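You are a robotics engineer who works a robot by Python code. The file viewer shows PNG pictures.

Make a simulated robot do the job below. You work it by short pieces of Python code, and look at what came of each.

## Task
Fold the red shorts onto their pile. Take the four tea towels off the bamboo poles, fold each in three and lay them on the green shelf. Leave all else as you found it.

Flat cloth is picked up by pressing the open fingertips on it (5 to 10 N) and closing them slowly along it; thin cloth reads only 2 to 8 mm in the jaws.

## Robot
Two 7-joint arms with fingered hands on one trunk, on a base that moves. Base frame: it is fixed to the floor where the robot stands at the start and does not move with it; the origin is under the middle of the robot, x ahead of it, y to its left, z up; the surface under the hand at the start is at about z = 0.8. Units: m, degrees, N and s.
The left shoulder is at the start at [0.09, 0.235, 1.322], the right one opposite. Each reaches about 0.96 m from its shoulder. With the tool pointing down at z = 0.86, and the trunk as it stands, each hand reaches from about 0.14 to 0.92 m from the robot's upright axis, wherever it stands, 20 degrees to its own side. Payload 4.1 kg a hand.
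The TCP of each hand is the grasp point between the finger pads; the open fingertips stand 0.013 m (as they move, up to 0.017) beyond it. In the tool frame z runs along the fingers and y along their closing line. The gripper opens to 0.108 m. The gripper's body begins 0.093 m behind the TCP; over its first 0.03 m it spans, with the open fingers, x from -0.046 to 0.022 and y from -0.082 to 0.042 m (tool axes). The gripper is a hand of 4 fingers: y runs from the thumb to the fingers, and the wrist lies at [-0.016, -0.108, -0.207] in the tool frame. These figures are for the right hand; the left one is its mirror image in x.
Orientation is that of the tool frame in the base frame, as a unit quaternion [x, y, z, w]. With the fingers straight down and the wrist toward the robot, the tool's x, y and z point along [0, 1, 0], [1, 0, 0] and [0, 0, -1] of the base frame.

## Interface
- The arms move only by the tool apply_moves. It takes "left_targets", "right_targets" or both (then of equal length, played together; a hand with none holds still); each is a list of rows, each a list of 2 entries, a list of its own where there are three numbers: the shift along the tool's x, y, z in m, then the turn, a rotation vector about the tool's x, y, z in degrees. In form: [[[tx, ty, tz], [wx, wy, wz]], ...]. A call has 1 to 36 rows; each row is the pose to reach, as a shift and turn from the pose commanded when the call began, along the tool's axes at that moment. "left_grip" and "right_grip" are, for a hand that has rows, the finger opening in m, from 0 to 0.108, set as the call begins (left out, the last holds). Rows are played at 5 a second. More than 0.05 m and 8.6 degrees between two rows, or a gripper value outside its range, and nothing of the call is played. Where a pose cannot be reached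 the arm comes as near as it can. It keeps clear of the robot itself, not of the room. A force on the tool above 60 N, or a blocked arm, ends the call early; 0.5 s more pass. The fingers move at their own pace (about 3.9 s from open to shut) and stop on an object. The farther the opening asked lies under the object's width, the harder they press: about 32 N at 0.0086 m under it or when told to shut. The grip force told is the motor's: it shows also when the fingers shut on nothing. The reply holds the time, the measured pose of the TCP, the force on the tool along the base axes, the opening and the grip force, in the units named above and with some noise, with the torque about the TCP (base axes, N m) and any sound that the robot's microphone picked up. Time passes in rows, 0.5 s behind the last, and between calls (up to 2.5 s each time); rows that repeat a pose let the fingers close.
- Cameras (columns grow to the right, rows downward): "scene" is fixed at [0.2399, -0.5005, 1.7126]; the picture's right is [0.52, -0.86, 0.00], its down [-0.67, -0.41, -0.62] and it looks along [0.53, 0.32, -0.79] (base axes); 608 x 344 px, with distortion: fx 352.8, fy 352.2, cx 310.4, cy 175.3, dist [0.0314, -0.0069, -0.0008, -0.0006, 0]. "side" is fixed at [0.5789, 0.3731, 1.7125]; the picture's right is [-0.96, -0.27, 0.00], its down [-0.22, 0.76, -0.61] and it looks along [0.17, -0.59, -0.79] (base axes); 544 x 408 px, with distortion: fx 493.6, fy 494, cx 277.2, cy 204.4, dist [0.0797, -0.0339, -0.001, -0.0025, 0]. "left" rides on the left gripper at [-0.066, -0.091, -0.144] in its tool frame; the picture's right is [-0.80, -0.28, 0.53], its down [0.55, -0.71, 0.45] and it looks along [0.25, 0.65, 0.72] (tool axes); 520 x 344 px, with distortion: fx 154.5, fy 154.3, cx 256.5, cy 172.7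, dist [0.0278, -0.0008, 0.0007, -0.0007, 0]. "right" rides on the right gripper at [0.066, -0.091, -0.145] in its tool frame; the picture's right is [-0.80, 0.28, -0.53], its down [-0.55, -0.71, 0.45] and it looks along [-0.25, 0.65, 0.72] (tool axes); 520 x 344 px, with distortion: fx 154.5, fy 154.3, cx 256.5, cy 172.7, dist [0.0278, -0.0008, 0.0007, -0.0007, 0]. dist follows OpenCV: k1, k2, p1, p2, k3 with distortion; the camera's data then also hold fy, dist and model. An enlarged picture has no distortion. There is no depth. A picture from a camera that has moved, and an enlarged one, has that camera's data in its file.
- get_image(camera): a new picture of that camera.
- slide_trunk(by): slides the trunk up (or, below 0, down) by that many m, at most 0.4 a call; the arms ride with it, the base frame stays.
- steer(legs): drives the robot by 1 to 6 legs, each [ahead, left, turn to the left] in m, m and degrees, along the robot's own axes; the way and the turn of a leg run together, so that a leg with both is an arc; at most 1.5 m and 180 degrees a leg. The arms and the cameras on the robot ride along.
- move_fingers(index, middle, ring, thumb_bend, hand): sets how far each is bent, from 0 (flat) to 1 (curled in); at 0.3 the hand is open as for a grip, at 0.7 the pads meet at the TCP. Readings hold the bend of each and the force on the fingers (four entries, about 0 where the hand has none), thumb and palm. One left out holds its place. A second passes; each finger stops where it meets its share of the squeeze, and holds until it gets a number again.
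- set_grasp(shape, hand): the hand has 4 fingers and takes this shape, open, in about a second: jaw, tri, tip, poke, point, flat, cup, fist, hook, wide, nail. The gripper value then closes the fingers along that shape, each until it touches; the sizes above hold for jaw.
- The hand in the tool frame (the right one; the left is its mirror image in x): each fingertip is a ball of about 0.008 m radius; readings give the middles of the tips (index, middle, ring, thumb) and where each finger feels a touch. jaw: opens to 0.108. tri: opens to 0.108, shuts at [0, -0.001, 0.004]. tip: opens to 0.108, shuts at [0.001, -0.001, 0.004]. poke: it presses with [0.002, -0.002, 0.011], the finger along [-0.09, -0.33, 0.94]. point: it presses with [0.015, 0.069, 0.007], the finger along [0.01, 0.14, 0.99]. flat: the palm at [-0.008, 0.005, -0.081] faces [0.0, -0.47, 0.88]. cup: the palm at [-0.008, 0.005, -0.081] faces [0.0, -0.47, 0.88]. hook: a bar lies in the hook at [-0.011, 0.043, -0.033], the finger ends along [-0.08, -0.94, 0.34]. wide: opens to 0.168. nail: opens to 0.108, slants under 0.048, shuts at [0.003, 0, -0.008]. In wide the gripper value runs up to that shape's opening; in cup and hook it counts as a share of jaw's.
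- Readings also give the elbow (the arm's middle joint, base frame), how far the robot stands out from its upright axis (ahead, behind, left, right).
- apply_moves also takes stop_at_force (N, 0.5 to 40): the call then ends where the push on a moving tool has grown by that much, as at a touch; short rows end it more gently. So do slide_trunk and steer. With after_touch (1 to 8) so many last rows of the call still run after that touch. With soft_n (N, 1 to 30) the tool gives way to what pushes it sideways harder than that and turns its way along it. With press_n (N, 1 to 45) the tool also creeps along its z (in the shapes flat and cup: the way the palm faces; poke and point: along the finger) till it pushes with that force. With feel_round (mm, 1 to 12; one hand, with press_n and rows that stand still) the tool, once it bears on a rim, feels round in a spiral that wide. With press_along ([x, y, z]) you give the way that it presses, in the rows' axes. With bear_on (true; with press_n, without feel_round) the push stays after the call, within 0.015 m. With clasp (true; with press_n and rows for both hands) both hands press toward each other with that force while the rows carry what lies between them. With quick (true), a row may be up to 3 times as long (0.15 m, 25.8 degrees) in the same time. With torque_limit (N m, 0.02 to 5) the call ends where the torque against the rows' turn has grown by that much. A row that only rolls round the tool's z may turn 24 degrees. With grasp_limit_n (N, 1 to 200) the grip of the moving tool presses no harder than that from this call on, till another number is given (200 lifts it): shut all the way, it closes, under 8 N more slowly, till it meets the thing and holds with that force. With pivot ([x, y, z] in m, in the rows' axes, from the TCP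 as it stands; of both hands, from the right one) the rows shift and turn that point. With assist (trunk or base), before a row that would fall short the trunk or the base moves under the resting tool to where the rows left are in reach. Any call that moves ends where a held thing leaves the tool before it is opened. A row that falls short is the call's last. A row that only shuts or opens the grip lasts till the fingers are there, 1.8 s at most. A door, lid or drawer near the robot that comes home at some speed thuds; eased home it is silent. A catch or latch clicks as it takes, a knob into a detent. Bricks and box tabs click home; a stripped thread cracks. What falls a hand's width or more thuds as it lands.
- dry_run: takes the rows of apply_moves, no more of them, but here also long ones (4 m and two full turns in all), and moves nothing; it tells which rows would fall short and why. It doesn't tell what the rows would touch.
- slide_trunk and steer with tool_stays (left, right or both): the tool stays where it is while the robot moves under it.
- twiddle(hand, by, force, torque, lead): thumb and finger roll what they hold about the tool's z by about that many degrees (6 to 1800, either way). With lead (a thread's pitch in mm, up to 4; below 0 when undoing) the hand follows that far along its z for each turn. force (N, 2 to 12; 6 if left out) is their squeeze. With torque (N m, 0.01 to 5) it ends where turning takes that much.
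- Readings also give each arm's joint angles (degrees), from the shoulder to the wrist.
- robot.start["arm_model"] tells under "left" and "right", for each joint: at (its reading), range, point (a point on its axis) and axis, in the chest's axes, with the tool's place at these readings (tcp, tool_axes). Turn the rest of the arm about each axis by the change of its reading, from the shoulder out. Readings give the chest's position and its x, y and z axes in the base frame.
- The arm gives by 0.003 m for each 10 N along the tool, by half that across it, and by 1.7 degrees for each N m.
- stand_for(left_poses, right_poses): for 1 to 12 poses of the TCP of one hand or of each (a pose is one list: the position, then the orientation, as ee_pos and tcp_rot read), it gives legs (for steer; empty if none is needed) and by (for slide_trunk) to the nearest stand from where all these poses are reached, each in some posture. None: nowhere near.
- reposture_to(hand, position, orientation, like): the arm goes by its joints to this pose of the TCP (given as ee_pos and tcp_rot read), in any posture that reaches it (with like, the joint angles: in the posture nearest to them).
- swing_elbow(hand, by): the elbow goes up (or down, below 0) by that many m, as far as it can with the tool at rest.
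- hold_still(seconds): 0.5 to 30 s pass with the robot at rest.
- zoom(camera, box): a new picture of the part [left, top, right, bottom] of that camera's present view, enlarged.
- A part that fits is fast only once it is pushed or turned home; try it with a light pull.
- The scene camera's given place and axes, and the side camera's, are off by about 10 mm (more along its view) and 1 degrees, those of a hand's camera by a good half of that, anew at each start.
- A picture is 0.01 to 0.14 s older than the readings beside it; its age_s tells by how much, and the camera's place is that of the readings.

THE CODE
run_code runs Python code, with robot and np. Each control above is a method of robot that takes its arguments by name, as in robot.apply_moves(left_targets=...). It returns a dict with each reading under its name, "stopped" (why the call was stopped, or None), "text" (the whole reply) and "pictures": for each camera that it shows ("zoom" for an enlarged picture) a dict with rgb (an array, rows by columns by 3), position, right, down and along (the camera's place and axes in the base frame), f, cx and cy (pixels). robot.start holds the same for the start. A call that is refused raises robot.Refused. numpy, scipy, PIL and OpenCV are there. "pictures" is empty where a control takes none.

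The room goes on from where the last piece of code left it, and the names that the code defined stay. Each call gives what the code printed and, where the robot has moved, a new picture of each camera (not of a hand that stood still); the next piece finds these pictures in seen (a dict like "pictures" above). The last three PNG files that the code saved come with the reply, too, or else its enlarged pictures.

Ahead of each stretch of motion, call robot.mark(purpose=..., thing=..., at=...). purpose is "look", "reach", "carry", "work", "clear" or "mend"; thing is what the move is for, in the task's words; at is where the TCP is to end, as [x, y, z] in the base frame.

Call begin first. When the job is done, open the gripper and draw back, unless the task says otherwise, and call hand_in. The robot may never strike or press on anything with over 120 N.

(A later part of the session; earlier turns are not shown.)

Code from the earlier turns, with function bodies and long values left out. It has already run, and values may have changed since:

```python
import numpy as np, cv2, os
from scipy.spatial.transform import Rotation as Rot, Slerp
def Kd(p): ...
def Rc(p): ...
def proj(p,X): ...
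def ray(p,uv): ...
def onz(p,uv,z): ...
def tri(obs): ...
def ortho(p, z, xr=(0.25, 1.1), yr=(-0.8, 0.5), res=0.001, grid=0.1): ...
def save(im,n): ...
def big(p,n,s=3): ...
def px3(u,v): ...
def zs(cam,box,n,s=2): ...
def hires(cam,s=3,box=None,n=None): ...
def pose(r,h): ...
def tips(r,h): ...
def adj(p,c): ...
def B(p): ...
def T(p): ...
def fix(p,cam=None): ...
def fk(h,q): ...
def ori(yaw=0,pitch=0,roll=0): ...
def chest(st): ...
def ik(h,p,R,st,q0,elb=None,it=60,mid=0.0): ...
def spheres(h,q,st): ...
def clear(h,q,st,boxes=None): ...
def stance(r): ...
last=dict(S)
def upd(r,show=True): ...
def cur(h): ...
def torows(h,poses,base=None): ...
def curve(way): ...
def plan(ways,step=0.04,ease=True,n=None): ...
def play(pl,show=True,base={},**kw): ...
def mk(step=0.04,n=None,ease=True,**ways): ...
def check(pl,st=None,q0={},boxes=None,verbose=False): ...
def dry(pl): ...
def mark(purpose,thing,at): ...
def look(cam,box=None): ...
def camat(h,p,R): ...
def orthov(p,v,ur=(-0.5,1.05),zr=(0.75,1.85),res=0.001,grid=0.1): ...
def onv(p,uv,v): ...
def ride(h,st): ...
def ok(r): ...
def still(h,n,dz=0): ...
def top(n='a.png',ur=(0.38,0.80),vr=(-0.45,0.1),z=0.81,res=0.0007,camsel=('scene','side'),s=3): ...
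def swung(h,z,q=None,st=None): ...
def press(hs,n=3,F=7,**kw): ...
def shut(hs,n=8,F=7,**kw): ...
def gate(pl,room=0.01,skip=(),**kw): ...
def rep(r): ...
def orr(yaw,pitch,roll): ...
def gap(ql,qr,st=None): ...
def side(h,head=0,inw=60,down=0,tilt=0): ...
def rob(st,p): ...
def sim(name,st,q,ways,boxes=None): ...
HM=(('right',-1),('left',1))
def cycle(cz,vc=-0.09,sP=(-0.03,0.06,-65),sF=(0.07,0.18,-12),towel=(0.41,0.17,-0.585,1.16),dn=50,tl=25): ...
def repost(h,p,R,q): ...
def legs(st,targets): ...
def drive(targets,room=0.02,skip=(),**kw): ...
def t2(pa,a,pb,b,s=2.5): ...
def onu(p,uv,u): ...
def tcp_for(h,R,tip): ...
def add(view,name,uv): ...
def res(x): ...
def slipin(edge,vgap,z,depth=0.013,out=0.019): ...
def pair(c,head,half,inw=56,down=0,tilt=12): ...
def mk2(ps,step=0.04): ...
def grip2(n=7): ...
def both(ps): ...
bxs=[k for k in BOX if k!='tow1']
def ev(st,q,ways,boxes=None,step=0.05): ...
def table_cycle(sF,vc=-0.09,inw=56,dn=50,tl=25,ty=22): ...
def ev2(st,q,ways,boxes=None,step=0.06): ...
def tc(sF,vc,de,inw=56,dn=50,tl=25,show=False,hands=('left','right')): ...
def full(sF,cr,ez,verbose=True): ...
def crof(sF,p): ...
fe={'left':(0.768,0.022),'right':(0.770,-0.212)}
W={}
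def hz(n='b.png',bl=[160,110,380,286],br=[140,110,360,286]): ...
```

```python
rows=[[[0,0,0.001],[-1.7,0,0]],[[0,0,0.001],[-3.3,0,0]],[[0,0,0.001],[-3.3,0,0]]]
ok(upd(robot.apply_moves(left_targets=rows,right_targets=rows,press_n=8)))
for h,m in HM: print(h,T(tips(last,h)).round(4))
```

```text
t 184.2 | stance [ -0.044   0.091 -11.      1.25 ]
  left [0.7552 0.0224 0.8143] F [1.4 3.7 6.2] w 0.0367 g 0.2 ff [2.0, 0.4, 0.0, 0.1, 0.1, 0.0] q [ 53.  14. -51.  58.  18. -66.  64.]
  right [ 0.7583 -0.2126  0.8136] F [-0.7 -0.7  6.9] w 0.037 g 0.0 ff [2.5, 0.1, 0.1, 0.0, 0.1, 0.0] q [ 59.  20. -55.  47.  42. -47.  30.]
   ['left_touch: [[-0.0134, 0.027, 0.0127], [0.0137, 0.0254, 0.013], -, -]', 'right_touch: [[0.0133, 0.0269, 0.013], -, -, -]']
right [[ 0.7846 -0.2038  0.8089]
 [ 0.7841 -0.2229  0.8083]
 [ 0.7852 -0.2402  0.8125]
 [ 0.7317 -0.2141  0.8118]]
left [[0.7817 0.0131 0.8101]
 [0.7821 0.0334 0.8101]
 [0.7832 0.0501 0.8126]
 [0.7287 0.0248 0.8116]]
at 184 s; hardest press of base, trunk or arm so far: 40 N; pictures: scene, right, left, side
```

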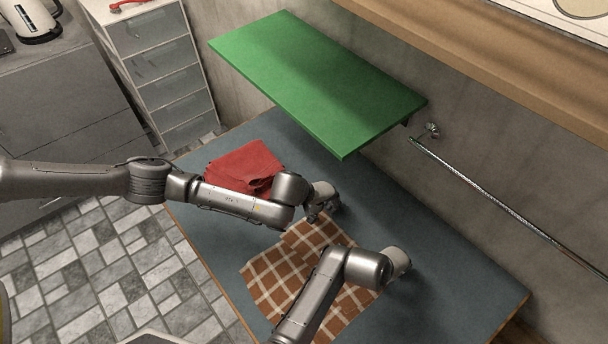

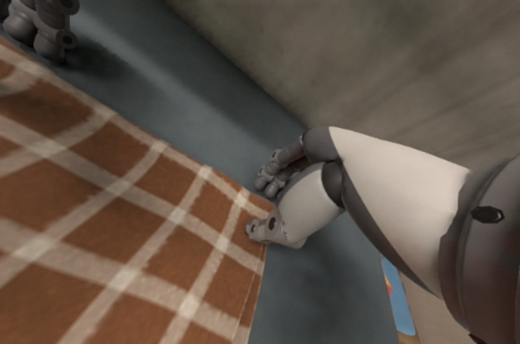

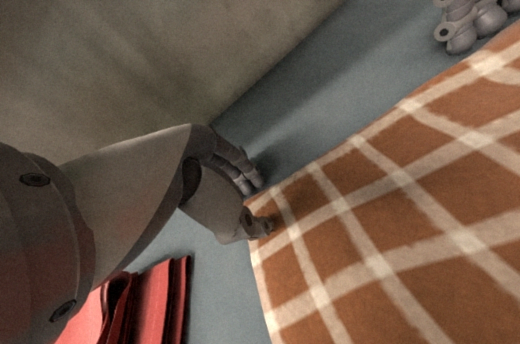

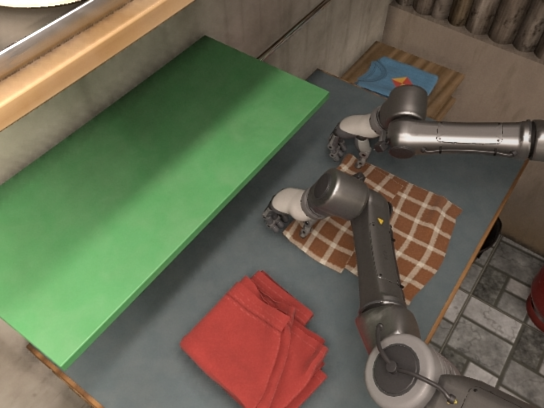

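```python
ok(shut(('left','right'),3,8))
hz()
top('a.png',ur=(0.36,0.84),vr=(-0.32,0.14),z=0.805)
```

```text
t 185.9 | stance [ -0.043   0.09  -11.      1.25 ]
  left [0.7581 0.0231 0.8152] F [5.4 4.3 9. ] w 0.0058 g 0.1 ff [8.8, 0.0, 0.0, 0.0, 0.0, 0.1] q [ 53.  14. -51.  58.  18. -66.  64.]
  right [ 0.7595 -0.2132  0.8143] F [ 4.  -3.7  6.4] w 0.0061 g 5.3 ff [6.6, 0.0, 0.1, 0.1, 0.0, 0.1] q [ 59.  20. -55.  47.  42. -47.  31.]
   ['left_touch: [[-0.0067, 0.0136, 0.014], -, -, -]', 'right_touch: [[0.0067, 0.0121, 0.0139], -, -, -]']
at 187 s; hardest press of base, trunk or arm so far: 40 N; pictures: scene, right, left, side, b.png, a.png
```

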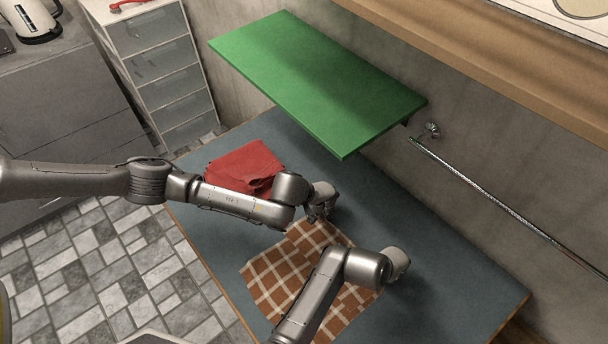

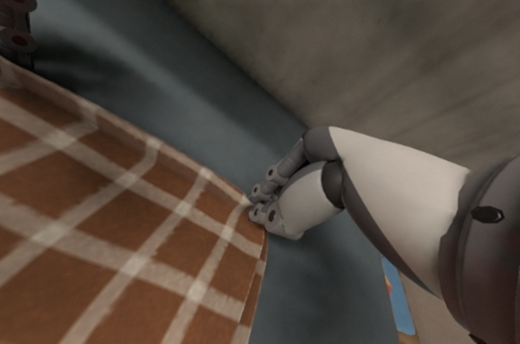

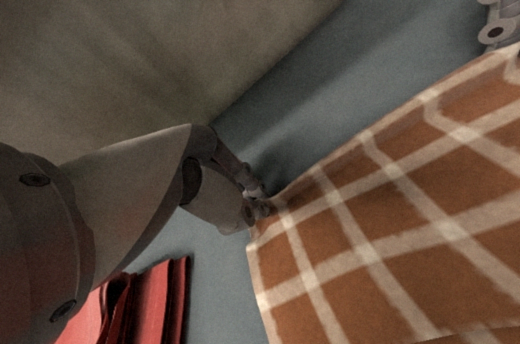

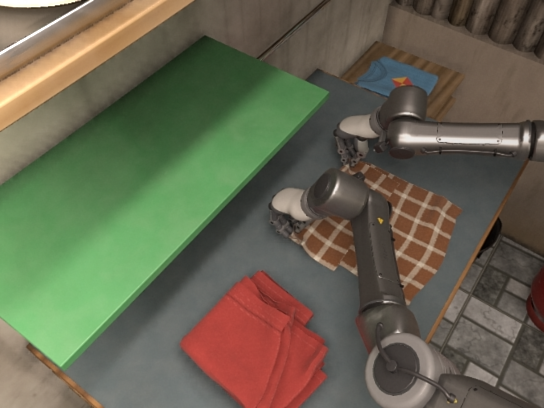

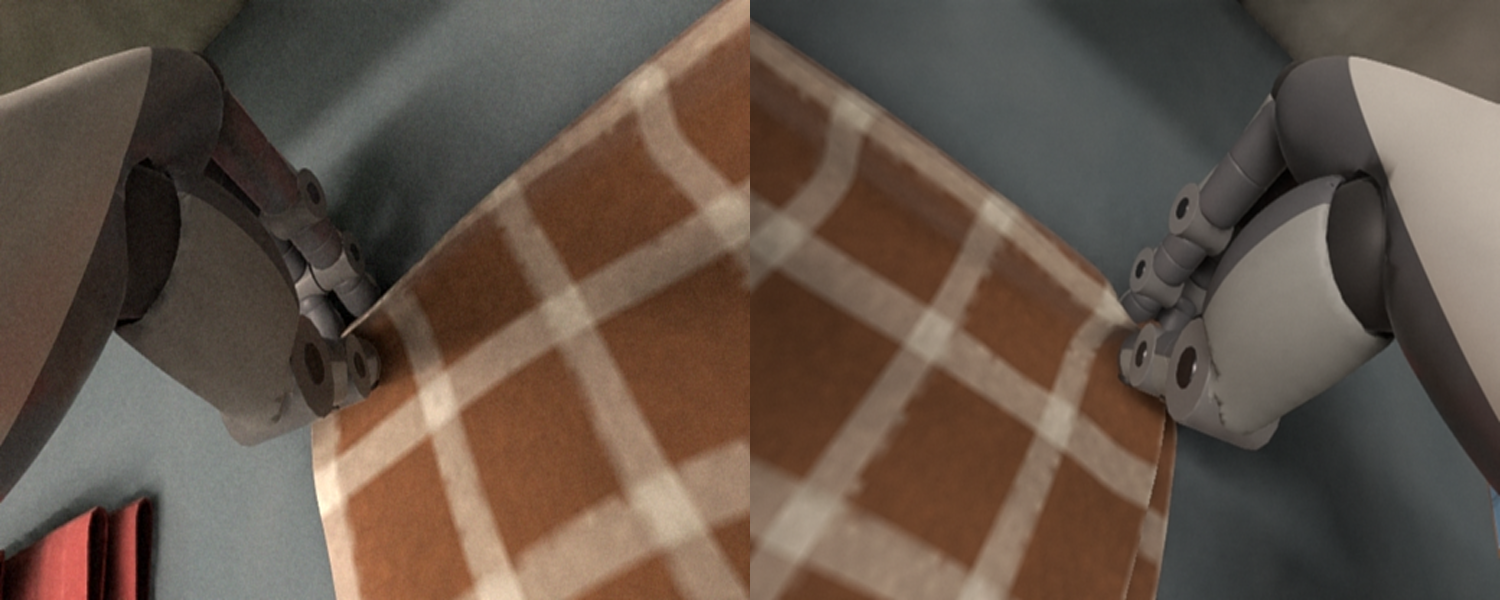

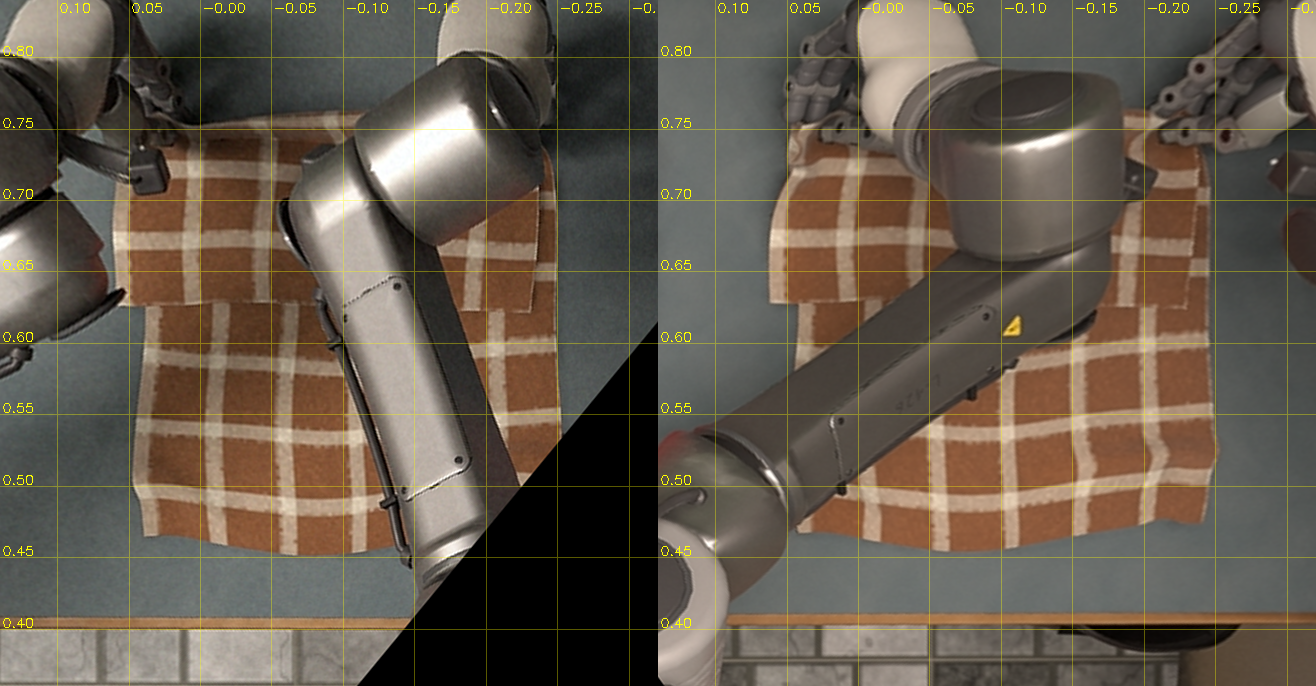

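```python
mark('work','brown tea towel',(0.487,0.019,0.824))
W={}
for h,m in HM:
    p,R=cur(h); v=p[1]; v2={'left':0.018,'right':-0.218}[h]; du={'left':-0.002,'right':0.004}[h]
    W[h]=[((0.756,v,0.819),R),((0.735,v,0.872),ori(0,1)),((0.685,v,0.926),ori(0,6)),((0.62,(v+v2)/2,0.949),ori(0,12)),((0.555,v2,0.918),ori(0,17)),((0.508+du,v2,0.868),ori(0,21)),((0.487+du,v2,0.826),ori(0,24))]
pl=mk(step=0.028,**W)
for h in pl: p,R=cur(h); pl[h]=[(p+[0,0,0.001],R),(p+[0,0,0.003],R)]+pl[h]
gate(pl,room=0.008,skip=['tow1'])
hz()
top('a.png',ur=(0.36,0.84),vr=(-0.32,0.14),z=0.805)
```

```text
right 18 rows; least room [0.042, 'knuckle', 'table', 0] err 0.0 end q [ 10.  42. -45. 113. -15. -47.  62.]
left 18 rows; least room [0.043, 'knuckle', 'table', 0] err 0.0 end q [ 27.  20. -74. 107. -30. -94.  90.]
t 191.9 | stance [ -0.046   0.09  -11.      1.249]
  left [0.483  0.0179 0.8238] F [-1.   1.   1.9] w 0.0 g 31.7 ff [0.0, 0.0, 0.0, 0.0, 0.0, 0.0] q [ 27.  20. -73. 107. -30. -94.  89.]
  right [ 0.4902 -0.2182  0.8244] F [-0.6  0.9  0. ] w 0.0 g 31.7 ff [0.1, 0.1, 0.0, 0.0, 0.0, 0.0] q [ 10.  41. -45. 114. -14. -48.  61.]
at 192 s; hardest press of base, trunk or arm so far: 40 N; pictures: scene, right, left, side, b.png, a.png
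```

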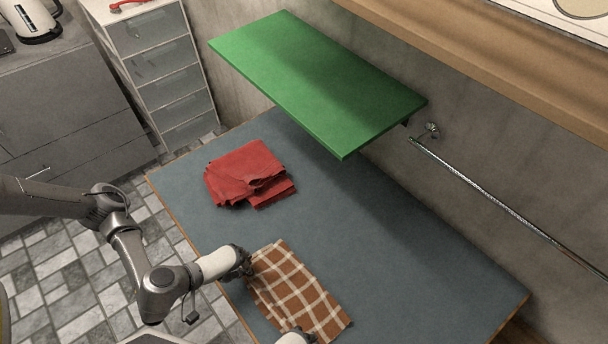

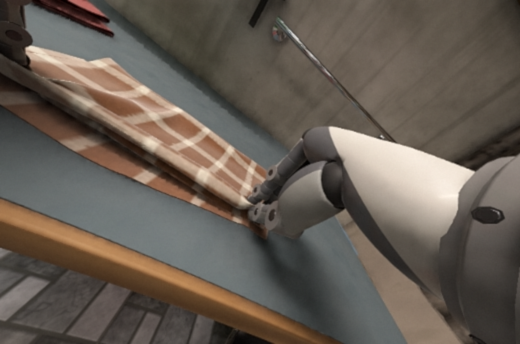

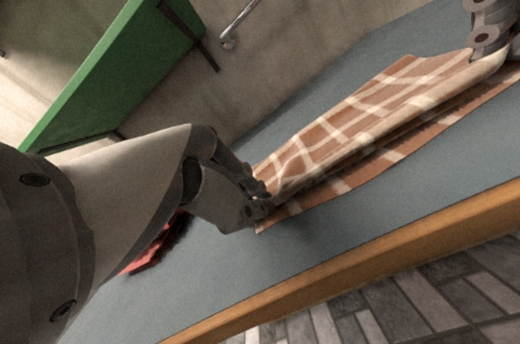

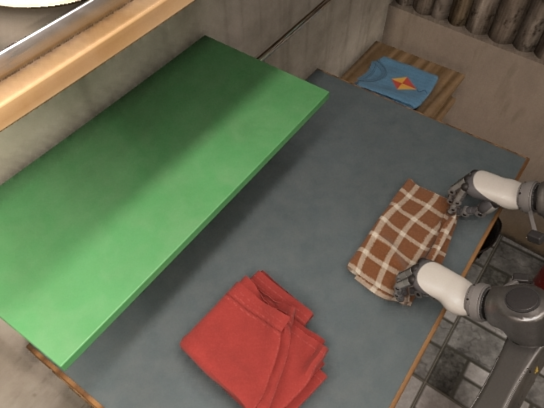

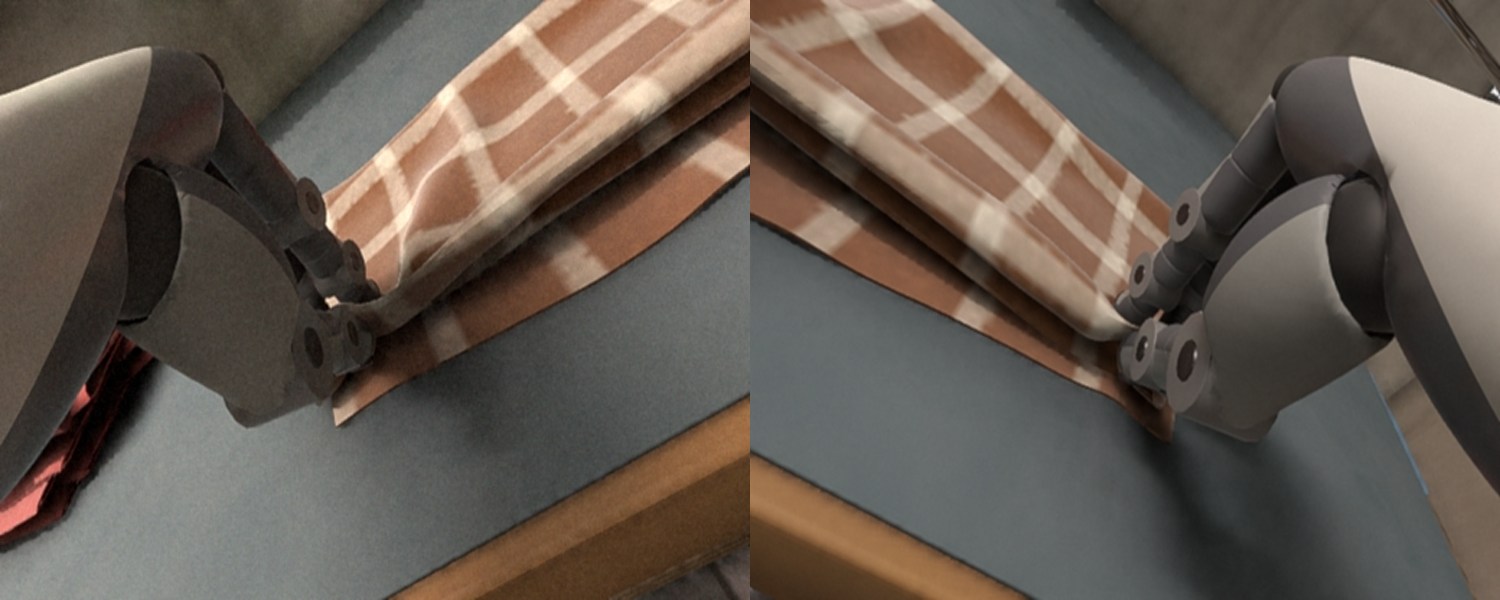

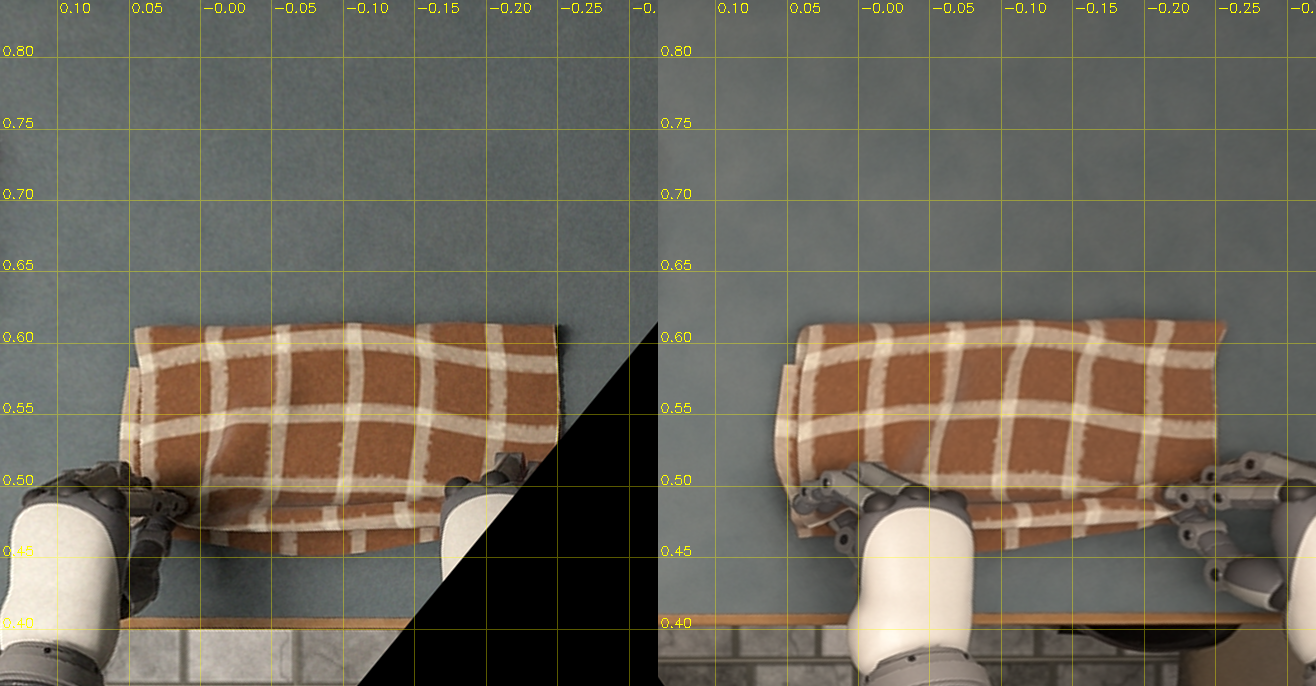

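```python
mark('reach','brown tea towel',(0.479,0.018,0.82))
pl={}
for h,m in HM:
    p,R=cur(h); tgt=np.array([{'left':0.478,'right':0.486}[h],p[1],0.822])
    pl[h]=[(p+(tgt-p)*s,ori(0,24+(1.7-24)*k)) for s,k in [(0.2,0.03),(0.4,0.1),(0.6,0.25),(0.8,0.45),(1,0.65),(1,0.85),(1,1)]]
gate(pl,room=0.008,skip=['tow1'],left_grip=0.04,right_grip=0.04)
for h,m in HM: print(h,T(tips(last,h)).round(4))
hz()
top('a.png',ur=(0.38,0.68),vr=(-0.32,0.14),z=0.805)
```

```text
right 7 rows; least room [0.043, 'thumb', 'table', 0] err 0.0 end q [ 24.  46. -50. 116.  17. -67.  55.]
left 7 rows; least room [0.043, 'thumb', 'table', 0] err 0.0 end q [  28.   18.  -62.  111.   -5. -100.   79.]
t 193.7 | stance [ -0.045   0.09  -11.      1.249]
  left [0.4781 0.0185 0.8209] F [-0.8  2.5 -0.6] w 0.0404 g 0.1 ff [0.1, 0.0, 0.1, 0.0, 0.0, 0.0] q [  28.   18.  -62.  111.   -5. -100.   79.]
  right [ 0.4864 -0.2184  0.8221] F [-0.4 -1.  -1.3] w 0.0405 g 0.0 ff [0.0, 0.1, 0.0, 0.0, 0.0, 0.0] q [ 24.  46. -50. 117.  16. -67.  55.]
right [[ 0.5141 -0.2094  0.819 ]
 [ 0.5143 -0.2281  0.819 ]
 [ 0.5142 -0.2463  0.823 ]
 [ 0.4578 -0.2209  0.8185]]
left [[0.5055 0.0108 0.8176]
 [0.5061 0.0284 0.8176]
 [0.5058 0.0466 0.8211]
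 [0.4501 0.0204 0.8172]]
at 194 s; hardest press of base, trunk or arm so far: 40 N; pictures: scene, right, left, side, b.png, a.png
```

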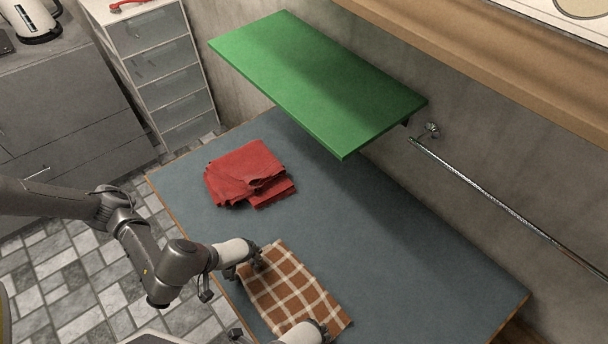

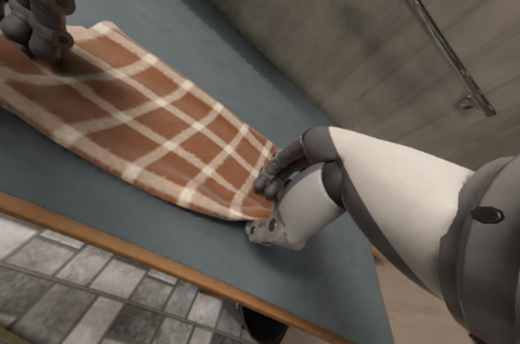

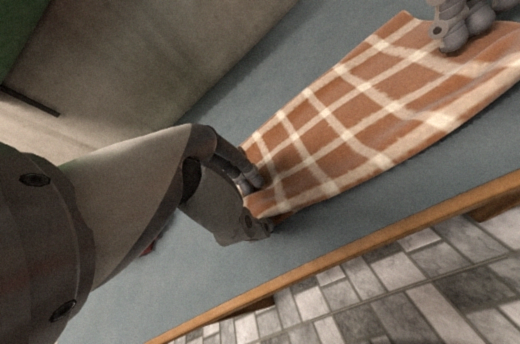

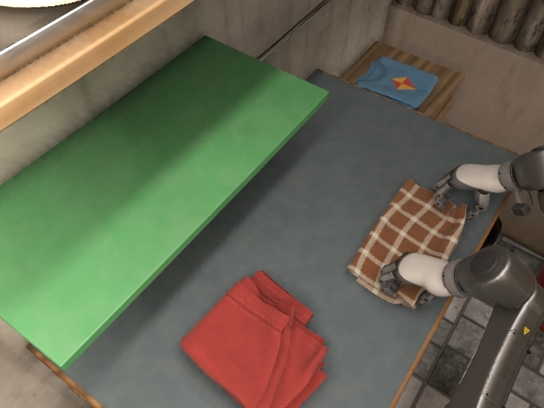

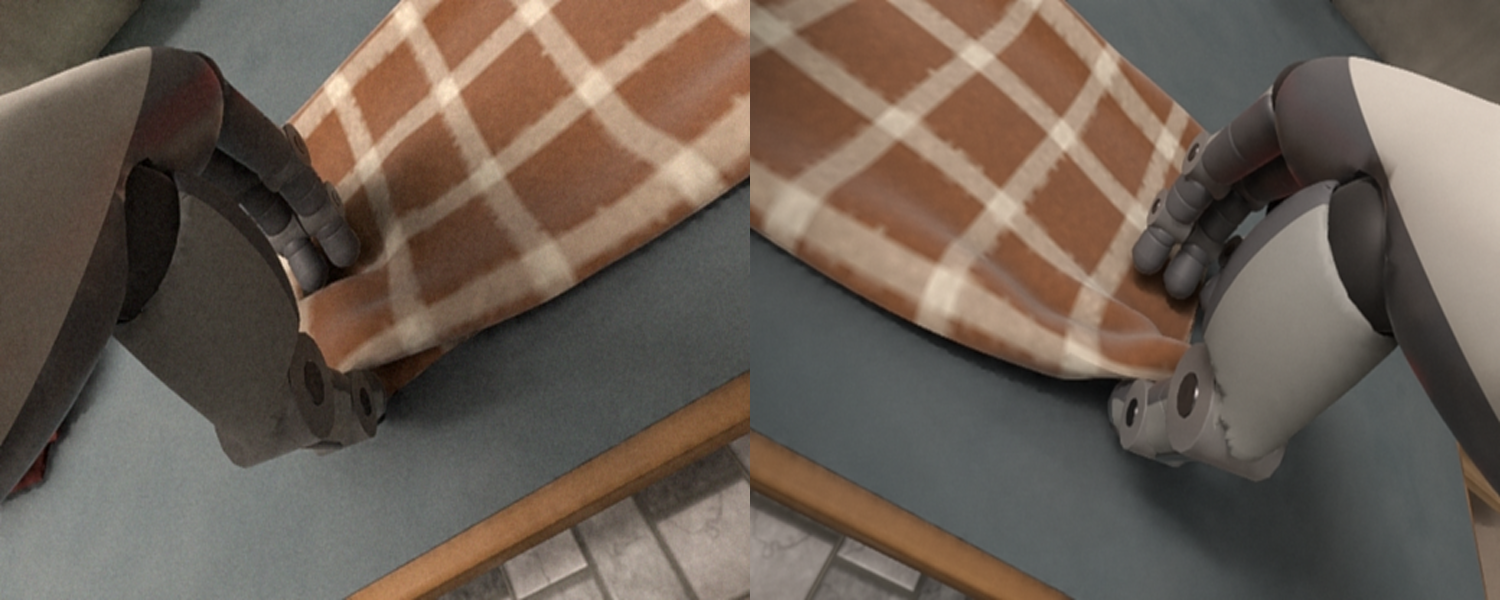

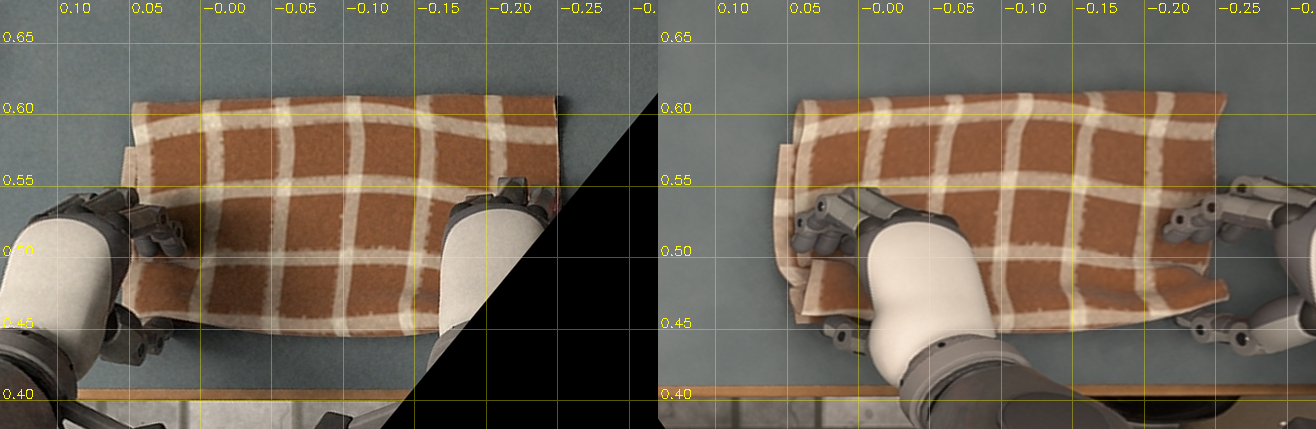

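```python
ok(upd(robot.apply_moves(left_targets=[[[0,-0.006,0.002],[0,0,0]],[[0,-0.007,0.006],[0,0,0]],[[0,-0.007,0.006],[0,0,0]],[[0,-0.007,0.006],[0,0,0]]],right_targets=[[[0,-0.002,0.003],[0,0,0]],[[0,-0.002,0.007],[0,0,0]],[[0,-0.002,0.007],[0,0,0]],[[0,-0.002,0.007],[0,0,0]]],press_n=8)))
for h,m in HM: print(h,T(tips(last,h)).round(4))
hz()
```

```text
t 195.0 | stance [ -0.047   0.091 -11.      1.249]
  left [0.4719 0.0186 0.8144] F [2.6 2.8 9.7] w 0.0408 g 0.1 ff [0.0, 0.0, 0.0, 0.1, 3.5, 0.0] q [ 27.  18. -63. 111.  -6. -99.  80.]
  right [ 0.4855 -0.2184  0.8146] F [-0.2 -2.4 10. ] w 0.0413 g 6.4 ff [0.0, 0.0, 0.1, 0.0, 5.3, 0.1] q [ 23.  46. -50. 115.  15. -66.  55.]
   ['left_touch: [-, -, -, [-0.0023, -0.0322, 0.0132]]', 'right_touch: [-, -, -, [0.001, -0.0321, 0.0126]]']
right [[ 0.5122 -0.2104  0.8114]
 [ 0.5128 -0.2276  0.8116]
 [ 0.5128 -0.2466  0.8146]
 [ 0.4568 -0.2211  0.8109]]
left [[0.4985 0.0094 0.8115]
 [0.4999 0.0286 0.8113]
 [0.4995 0.0468 0.8148]
 [0.4439 0.0205 0.8105]]
at 195 s; hardest press of base, trunk or arm so far: 40 N; pictures: scene, right, left, side, b.png
```

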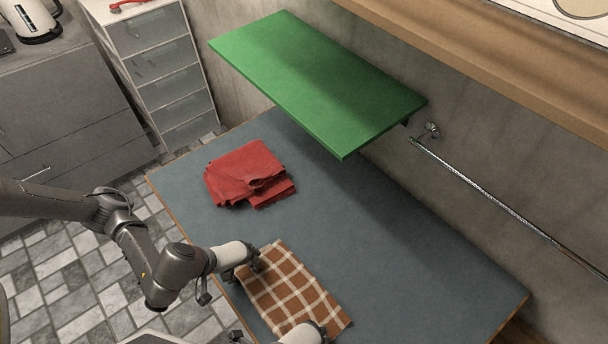

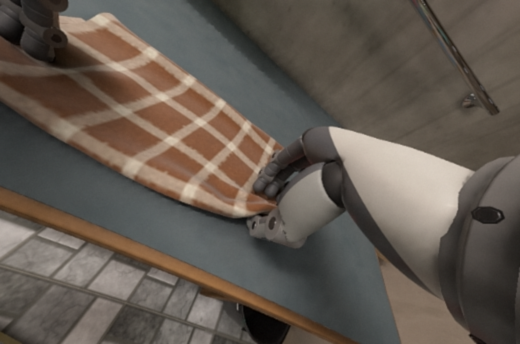

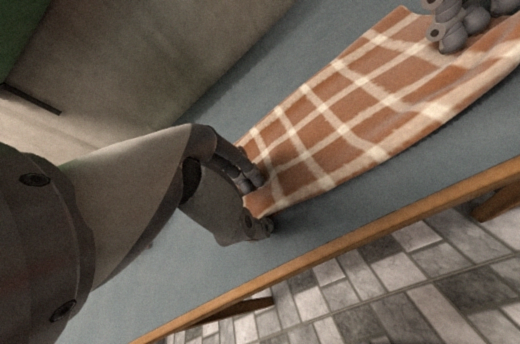

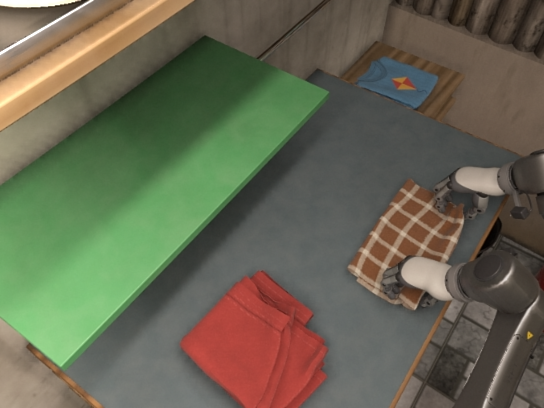

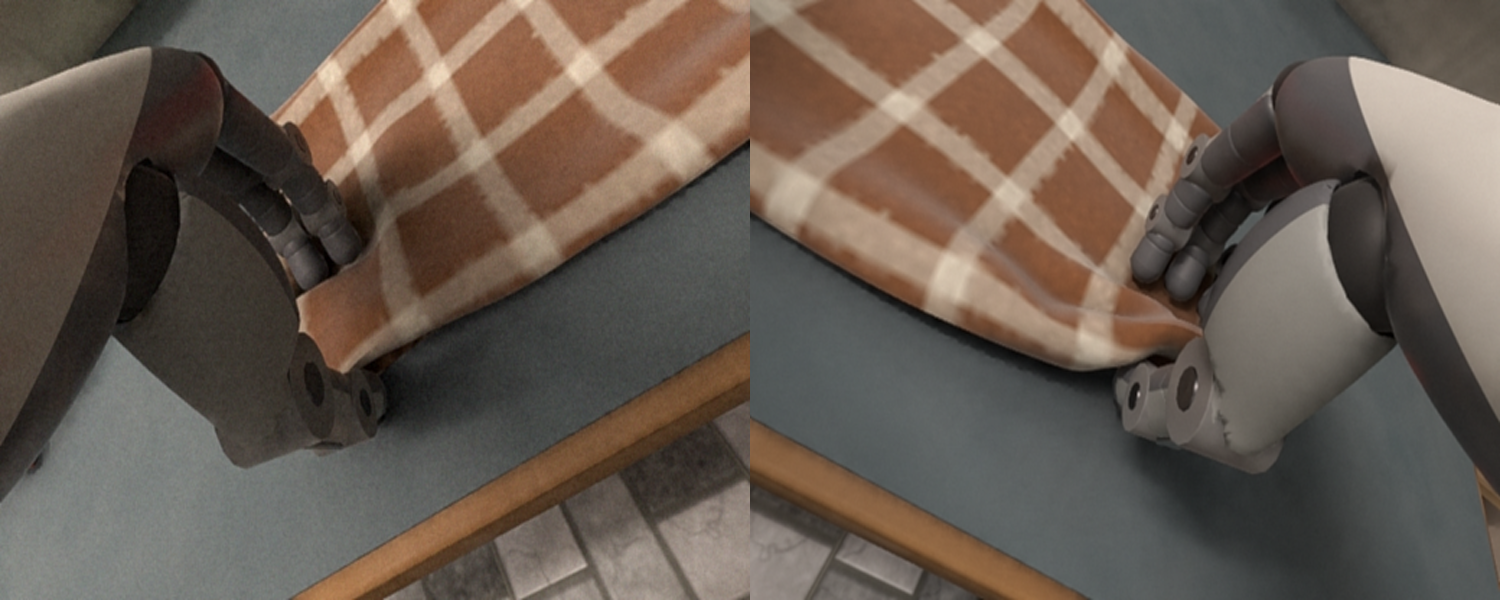

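```python
def sweep(w,sgn=1,n=11,F=8):
    rows=[[[0,sgn*min(w/2,0.00277*(i+1)),0],[0,0,0]] for i in range(n)]
    return ok(upd(robot.apply_moves(left_targets=rows,right_targets=rows,left_grip=0,right_grip=0,press_n=F)))
sweep(0.04,1,10)
hz()
top('a.png',ur=(0.38,0.68),vr=(-0.32,0.14),z=0.805)
```

```text
t 197.8 | stance [ -0.047   0.091 -11.      1.249]
  left [0.4909 0.0194 0.8148] F [-2.5  5.9  7. ] w 0.0004 g 31.9 ff [0.0, 0.1, 0.0, 0.0, 0.0, 0.0] q [ 29.  18. -61. 109.  -5. -97.  78.]
  right [ 0.504  -0.217   0.8143] F [-1.6  2.   8.3] w 0.0085 g 31.7 ff [0.0, 0.1, 0.0, 0.0, 0.0, 0.0] q [ 25.  44. -50. 112.  16. -65.  54.]
at 198 s; hardest press of base, trunk or arm so far: 40 N; pictures: scene, right, left, side, b.png, a.png
```

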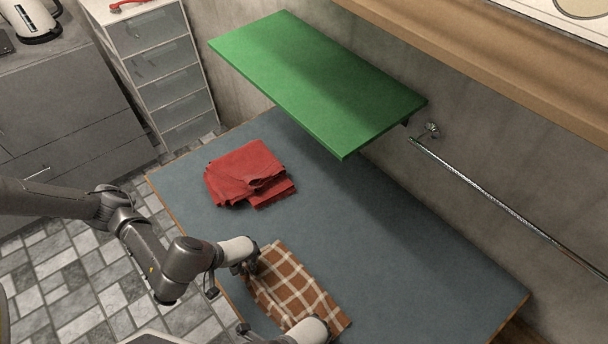

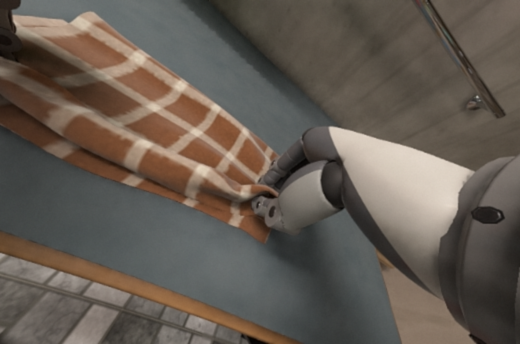

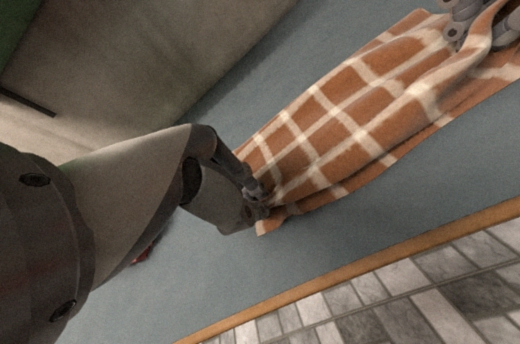

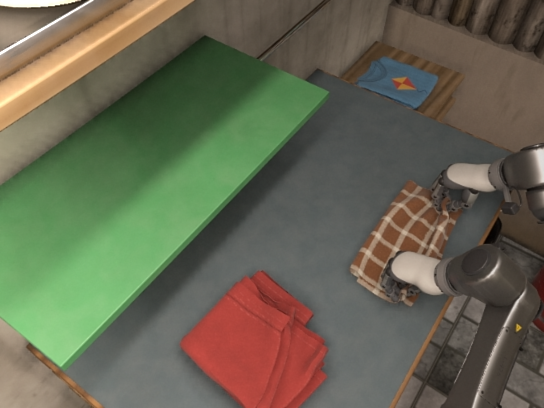

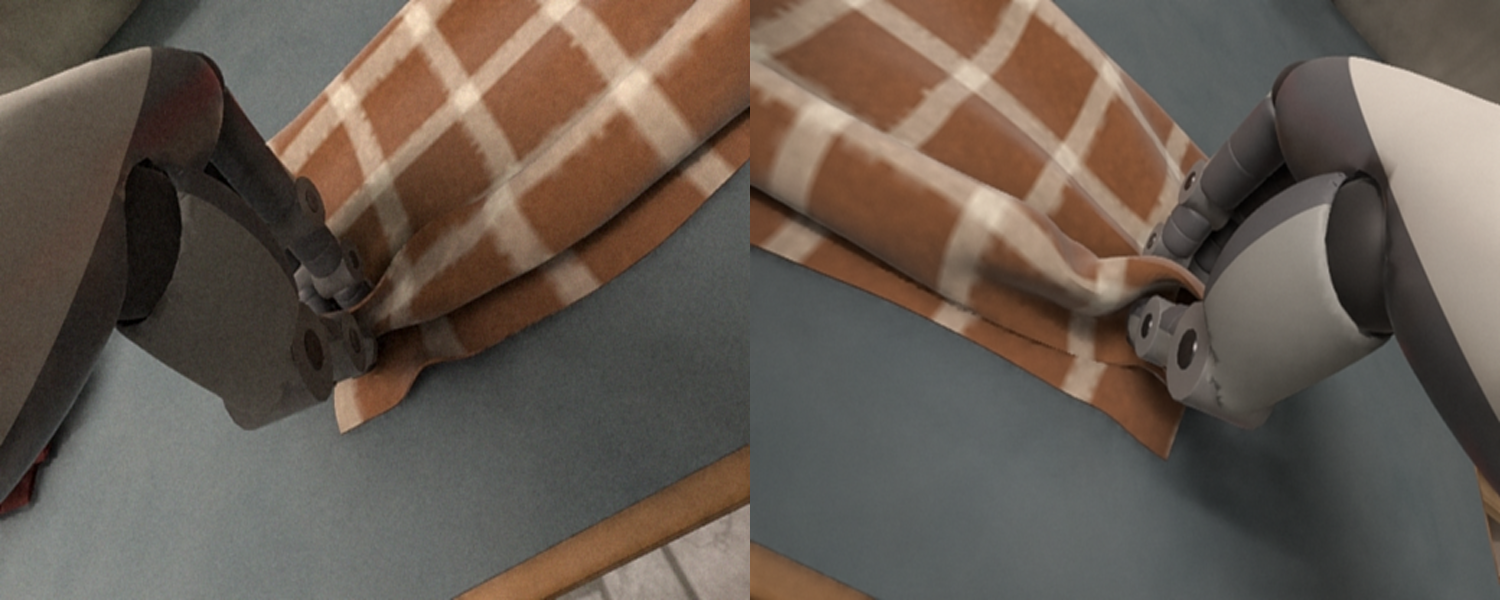

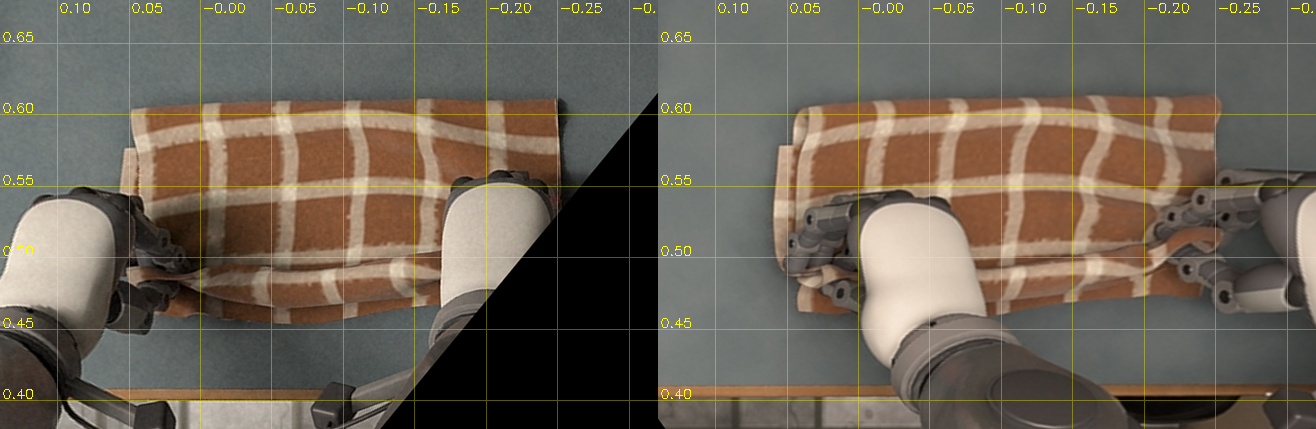

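```python
st=stance(last); S=(0.0,0.16,0,st[3]); sv=0.16
def pd(c,head,half,pitch):
    d=Rot.from_euler('z',head,degrees=True).apply([0,1,0])
    return {h:(np.array(c,float)+d*m*half,ori(head,pitch)) for h,m in HM}
q={h:np.array(last[h+'_joint angles']) for h,m in HM}
hf=0.1185
q,M=ev2(st,q,both([pd((0.52,-0.10,0.90),0,hf,12),pd((0.56,-0.09,1.10),-2,hf,38),pd(rob(st,(0.60,-0.03,1.28)),-8,hf,55),pd(rob(st,(0.61,0,1.385)),st[2],hf,62)]),bxs); print('up',M,{h:np.round(q[h]) for h in q})
q,M=ev2(S,q,both([pd((0.83,sv,1.385),0,hf,62),pd((0.91,sv,1.29),0,hf,55),pd((0.80,sv,1.175),0,hf,50),pd((0.70,sv,1.24),0,hf,50)]),bxs); print('lay',M,{h:np.round(q[h]) for h in q})
for pit in (55,62,70):
    qq,_,_=ik('left',np.array([0.83,0.28,1.385]),ori(0,pit),S,q['left']); print(pit,[(n,round(a[0],2),round(a[2]+r,3)) for a,r,n in spheres('left',qq,S)[7:]])
for tl,dn in ((22,0),(12,0),(0,0),(12,-12),(0,-12),(22,-20)):
    qq,ep,_=ik('left',np.array([0.83,0.28,1.38]),side('left',0,56,dn,tl),S,[40,20,-30,100,0,-50,110],elb=1.08,it=100); print(tl,dn,np.round(qq),round(ep,3),[(n,round(a[0],2),round(a[2]+r,3)) for a,r,n in spheres('left',qq,S)[8:]])
```

```text
up {'left': ((0.101, 'elbow', 'table'), 0.0, (7, 6), 1.17), 'right': ((0.137, 'elbow', 'pole1'), 0.0, (4, 4), 1.17)} {'right': array([ 64.,  38., -38., 135.,  -9., -98.,  58.]), 'left': array([ 65.,  38., -40., 135.,  -9., -98.,  59.])}
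lay {'left': ((0.046, 'cap', 'shelf'), 0.0, (19, 4), 1.09), 'right': ((0.046, 'cap', 'shelf'), 0.0, (19, 4), 1.09)} {'right': array([ 52.,  35., -41., 121., -10., -83.,  62.]), 'left': array([ 53.,  36., -43., 121., -10., -83.,  63.])}
55 [('fore', np.float64(0.58), np.float64(1.377)), ('cap', np.float64(0.6), np.float64(1.403)), ('wrist', np.float64(0.6), np.float64(1.475)), ('wrist', np.float64(0.58), np.float64(1.475)), ('wrist', np.float64(0.64), np.float64(1.468)), ('cam', np.float64(0.66), np.float64(1.422)), ('palm', np.float64(0.71), np.float64(1.458)), ('palm', np.float64(0.76), np.float64(1.474)), ('knuckle', np.float64(0.8), np.float64(1.477)), ('thumb', np.float64(0.76), np.float64(1.407))]
62 [('fore', np.float64(0.58), np.float64(1.348)), ('cap', np.float64(0.61), np.float64(1.372)), ('wrist', np.float64(0.6), np.float64(1.447)), ('wrist', np.float64(0.58), np.float64(1.444)), ('wrist', np.float64(0.64), np.float64(1.445)), ('cam', np.float64(0.66), np.float64(1.401)), ('palm', np.float64(0.71), np.float64(1.444)), ('palm', np.float64(0.75), np.float64(1.465)), ('knuckle', np.float64(0.79), np.float64(1.473)), ('thumb', np.float64(0.76), np.float64(1.398))]
70 [('fore', np.float64(0.59), np.float64(1.316)), ('cap', np.float64(0.62), np.float64(1.339)), ('wrist', np.float64(0.6), np.float64(1.414)), ('wrist', np.float64(0.58), np.float64(1.41)), ('wrist', np.float64(0.64), np.float64(1.418)), ('cam', np.float64(0.66), np.float64(1.377)), ('palm', np.float64(0.71), np.float64(1.427)), ('palm', np.float64(0.75), np.float64(1.454)), ('knuckle', np.float64(0.78), np.float64(1.467)), ('thumb', np.float64(0.76), np.float64(1.388))]
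22 0 [ 63.  14.  -1.  92.  17. -70.  78.] 0.011 [('cap', np.float64(0.6), np.float64(1.441)), ('wrist', np.float64(0.63), np.float64(1.46)), ('wrist', np.float64(0.61), np.float64(1.462)), ('wrist', np.float64(0.66), np.float64(1.447)), ('cam', np.float64(0.68), np.float64(1.488)), ('palm', np.float64(0.73), np.float64(1.428)), ('palm', np.float64(0.78), np.float64(1.426)), ('knuckle', np.float64(0.82), np.float64(1.419)), ('thumb', np.float64(0.76), np.float64(1.401))]
12 0 [ 62.  10.   4.  93.  15. -66.  82.] 0.0 [('cap', np.float64(0.6), np.float64(1.435)), ('wrist', np.float64(0.62), np.float64(1.447)), ('wrist', np.float64(0.61), np.float64(1.448)), ('wrist', np.float64(0.66), np.float64(1.437)), ('cam', np.float64(0.67), np.float64(1.487)), ('palm', np.float64(0.73), np.float64(1.423)), ('palm', np.float64(0.78), np.float64(1.423)), ('knuckle', np.float64(0.82), np.float64(1.417)), ('thumb', np.float64(0.76), np.float64(1.406))]
0 0 [ 60.   9.   3.  94.  15. -61.  93.] 0.0 [('cap', np.float64(0.6), np.float64(1.412)), ('wrist', np.float64(0.62), np.float64(1.424)), ('wrist', np.float64(0.61), np.float64(1.424)), ('wrist', np.float64(0.66), np.float64(1.416)), ('cam', np.float64(0.67), np.float64(1.474)), ('palm', np.float64(0.73), np.float64(1.408)), ('palm', np.float64(0.78), np.float64(1.408)), ('knuckle', np.float64(0.82), np.float64(1.403)), ('thumb', np.float64(0.76), np.float64(1.4))]
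12 -12 [ 57.  16.  -6.  94.  14. -48.  89.] 0.0 [('cap', np.float64(0.61), np.float64(1.378)), ('wrist', np.float64(0.63), np.float64(1.404)), ('wrist', np.float64(0.61), np.float64(1.402)), ('wrist', np.float64(0.67), np.float64(1.402)), ('cam', np.float64(0.66), np.float64(1.453)), ('palm', np.float64(0.73), np.float64(1.403)), ('palm', np.float64(0.78), np.float64(1.413)), ('knuckle', np.float64(0.82), np.float64(1.415)), ('thumb', np.float64(0.76), np.float64(1.392))]
0 -12 [ 55.  23. -15.  93.  10. -38. 112.] 0.0 [('cap', np.float64(0.62), np.float64(1.341)), ('wrist', np.float64(0.63), np.float64(1.381)), ('wrist', np.float64(0.62), np.float64(1.378)), ('wrist', np.float64(0.67), np.float64(1.381)), ('cam', np.float64(0.66), np.float64(1.44)), ('palm', np.float64(0.74), np.float64(1.388)), ('palm', np.float64(0.79), np.float64(1.398)), ('knuckle', np.float64(0.82), np.float64(1.401)), ('thumb', np.float64(0.76), np.float64(1.386))]
22 -20 [ 56.  20. -11.  93.   9. -40.  86.] 0.0 [('cap', np.float64(0.61), np.float64(1.358)), ('wrist', np.float64(0.63), np.float64(1.395)), ('wrist', np.float64(0.61), np.float64(1.392)), ('wrist', np.float64(0.67), np.float64(1.395)), ('cam', np.float64(0.65), np.float64(1.436)), ('palm', np.float64(0.73), np.float64(1.402)), ('palm', np.float64(0.78), np.float64(1.418)), ('knuckle', np.float64(0.82), np.float64(1.425)), ('thumb', np.float64(0.76), np.float64(1.387))]
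at 198 s; hardest press of base, trunk or arm so far: 40 N; pictures: none, as the robot has not moved
```

```python
mark('carry','brown tea towel',(0.57,0.03,1.13))
gate(mk2([pd((0.503,-0.099,0.85),1.5,hf,5),pd((0.53,-0.098,0.93),0,hf,16),pd((0.565,-0.088,1.125),-2,hf,40)],0.035),room=0.015,skip=['tow1'])
save(np.hstack([cv2.resize(look(h)['rgb'],None,fx=1.7,fy=1.7,interpolation=cv2.INTER_CUBIC) for h in('left','right')]),'c.png')
```

```text
left 11 rows; least room [0.063, 'knuckle', 'table', 0] err 0.0 end q [  50.   24.  -58.  124.  -20. -107.   70.]
right 11 rows; least room [0.063, 'knuckle', 'table', 0] err 0.0 end q [ 34.  46. -38. 130.  -1. -69.  60.]
t 201.4 | stance [ -0.044   0.09  -11.      1.249]
  left [0.5699 0.0297 1.1215] F [-1.3  0.6 -0.7] w 0.0 g 31.8 ff [0.0, 0.0, 0.0, 0.1, 0.1, 0.0] q [  50.   24.  -58.  125.  -21. -108.   70.]
  right [ 0.5628 -0.2069  1.1201] F [-1.3 -0.2 -0.5] w 0.0011 g 31.6 ff [0.0, 0.1, 0.0, 0.1, 0.0, 0.1] q [ 34.  46. -38. 131.  -1. -70.  60.]
at 203 s; hardest press of base, trunk or arm so far: 40 N; pictures: scene, right, left, side, c.png
```

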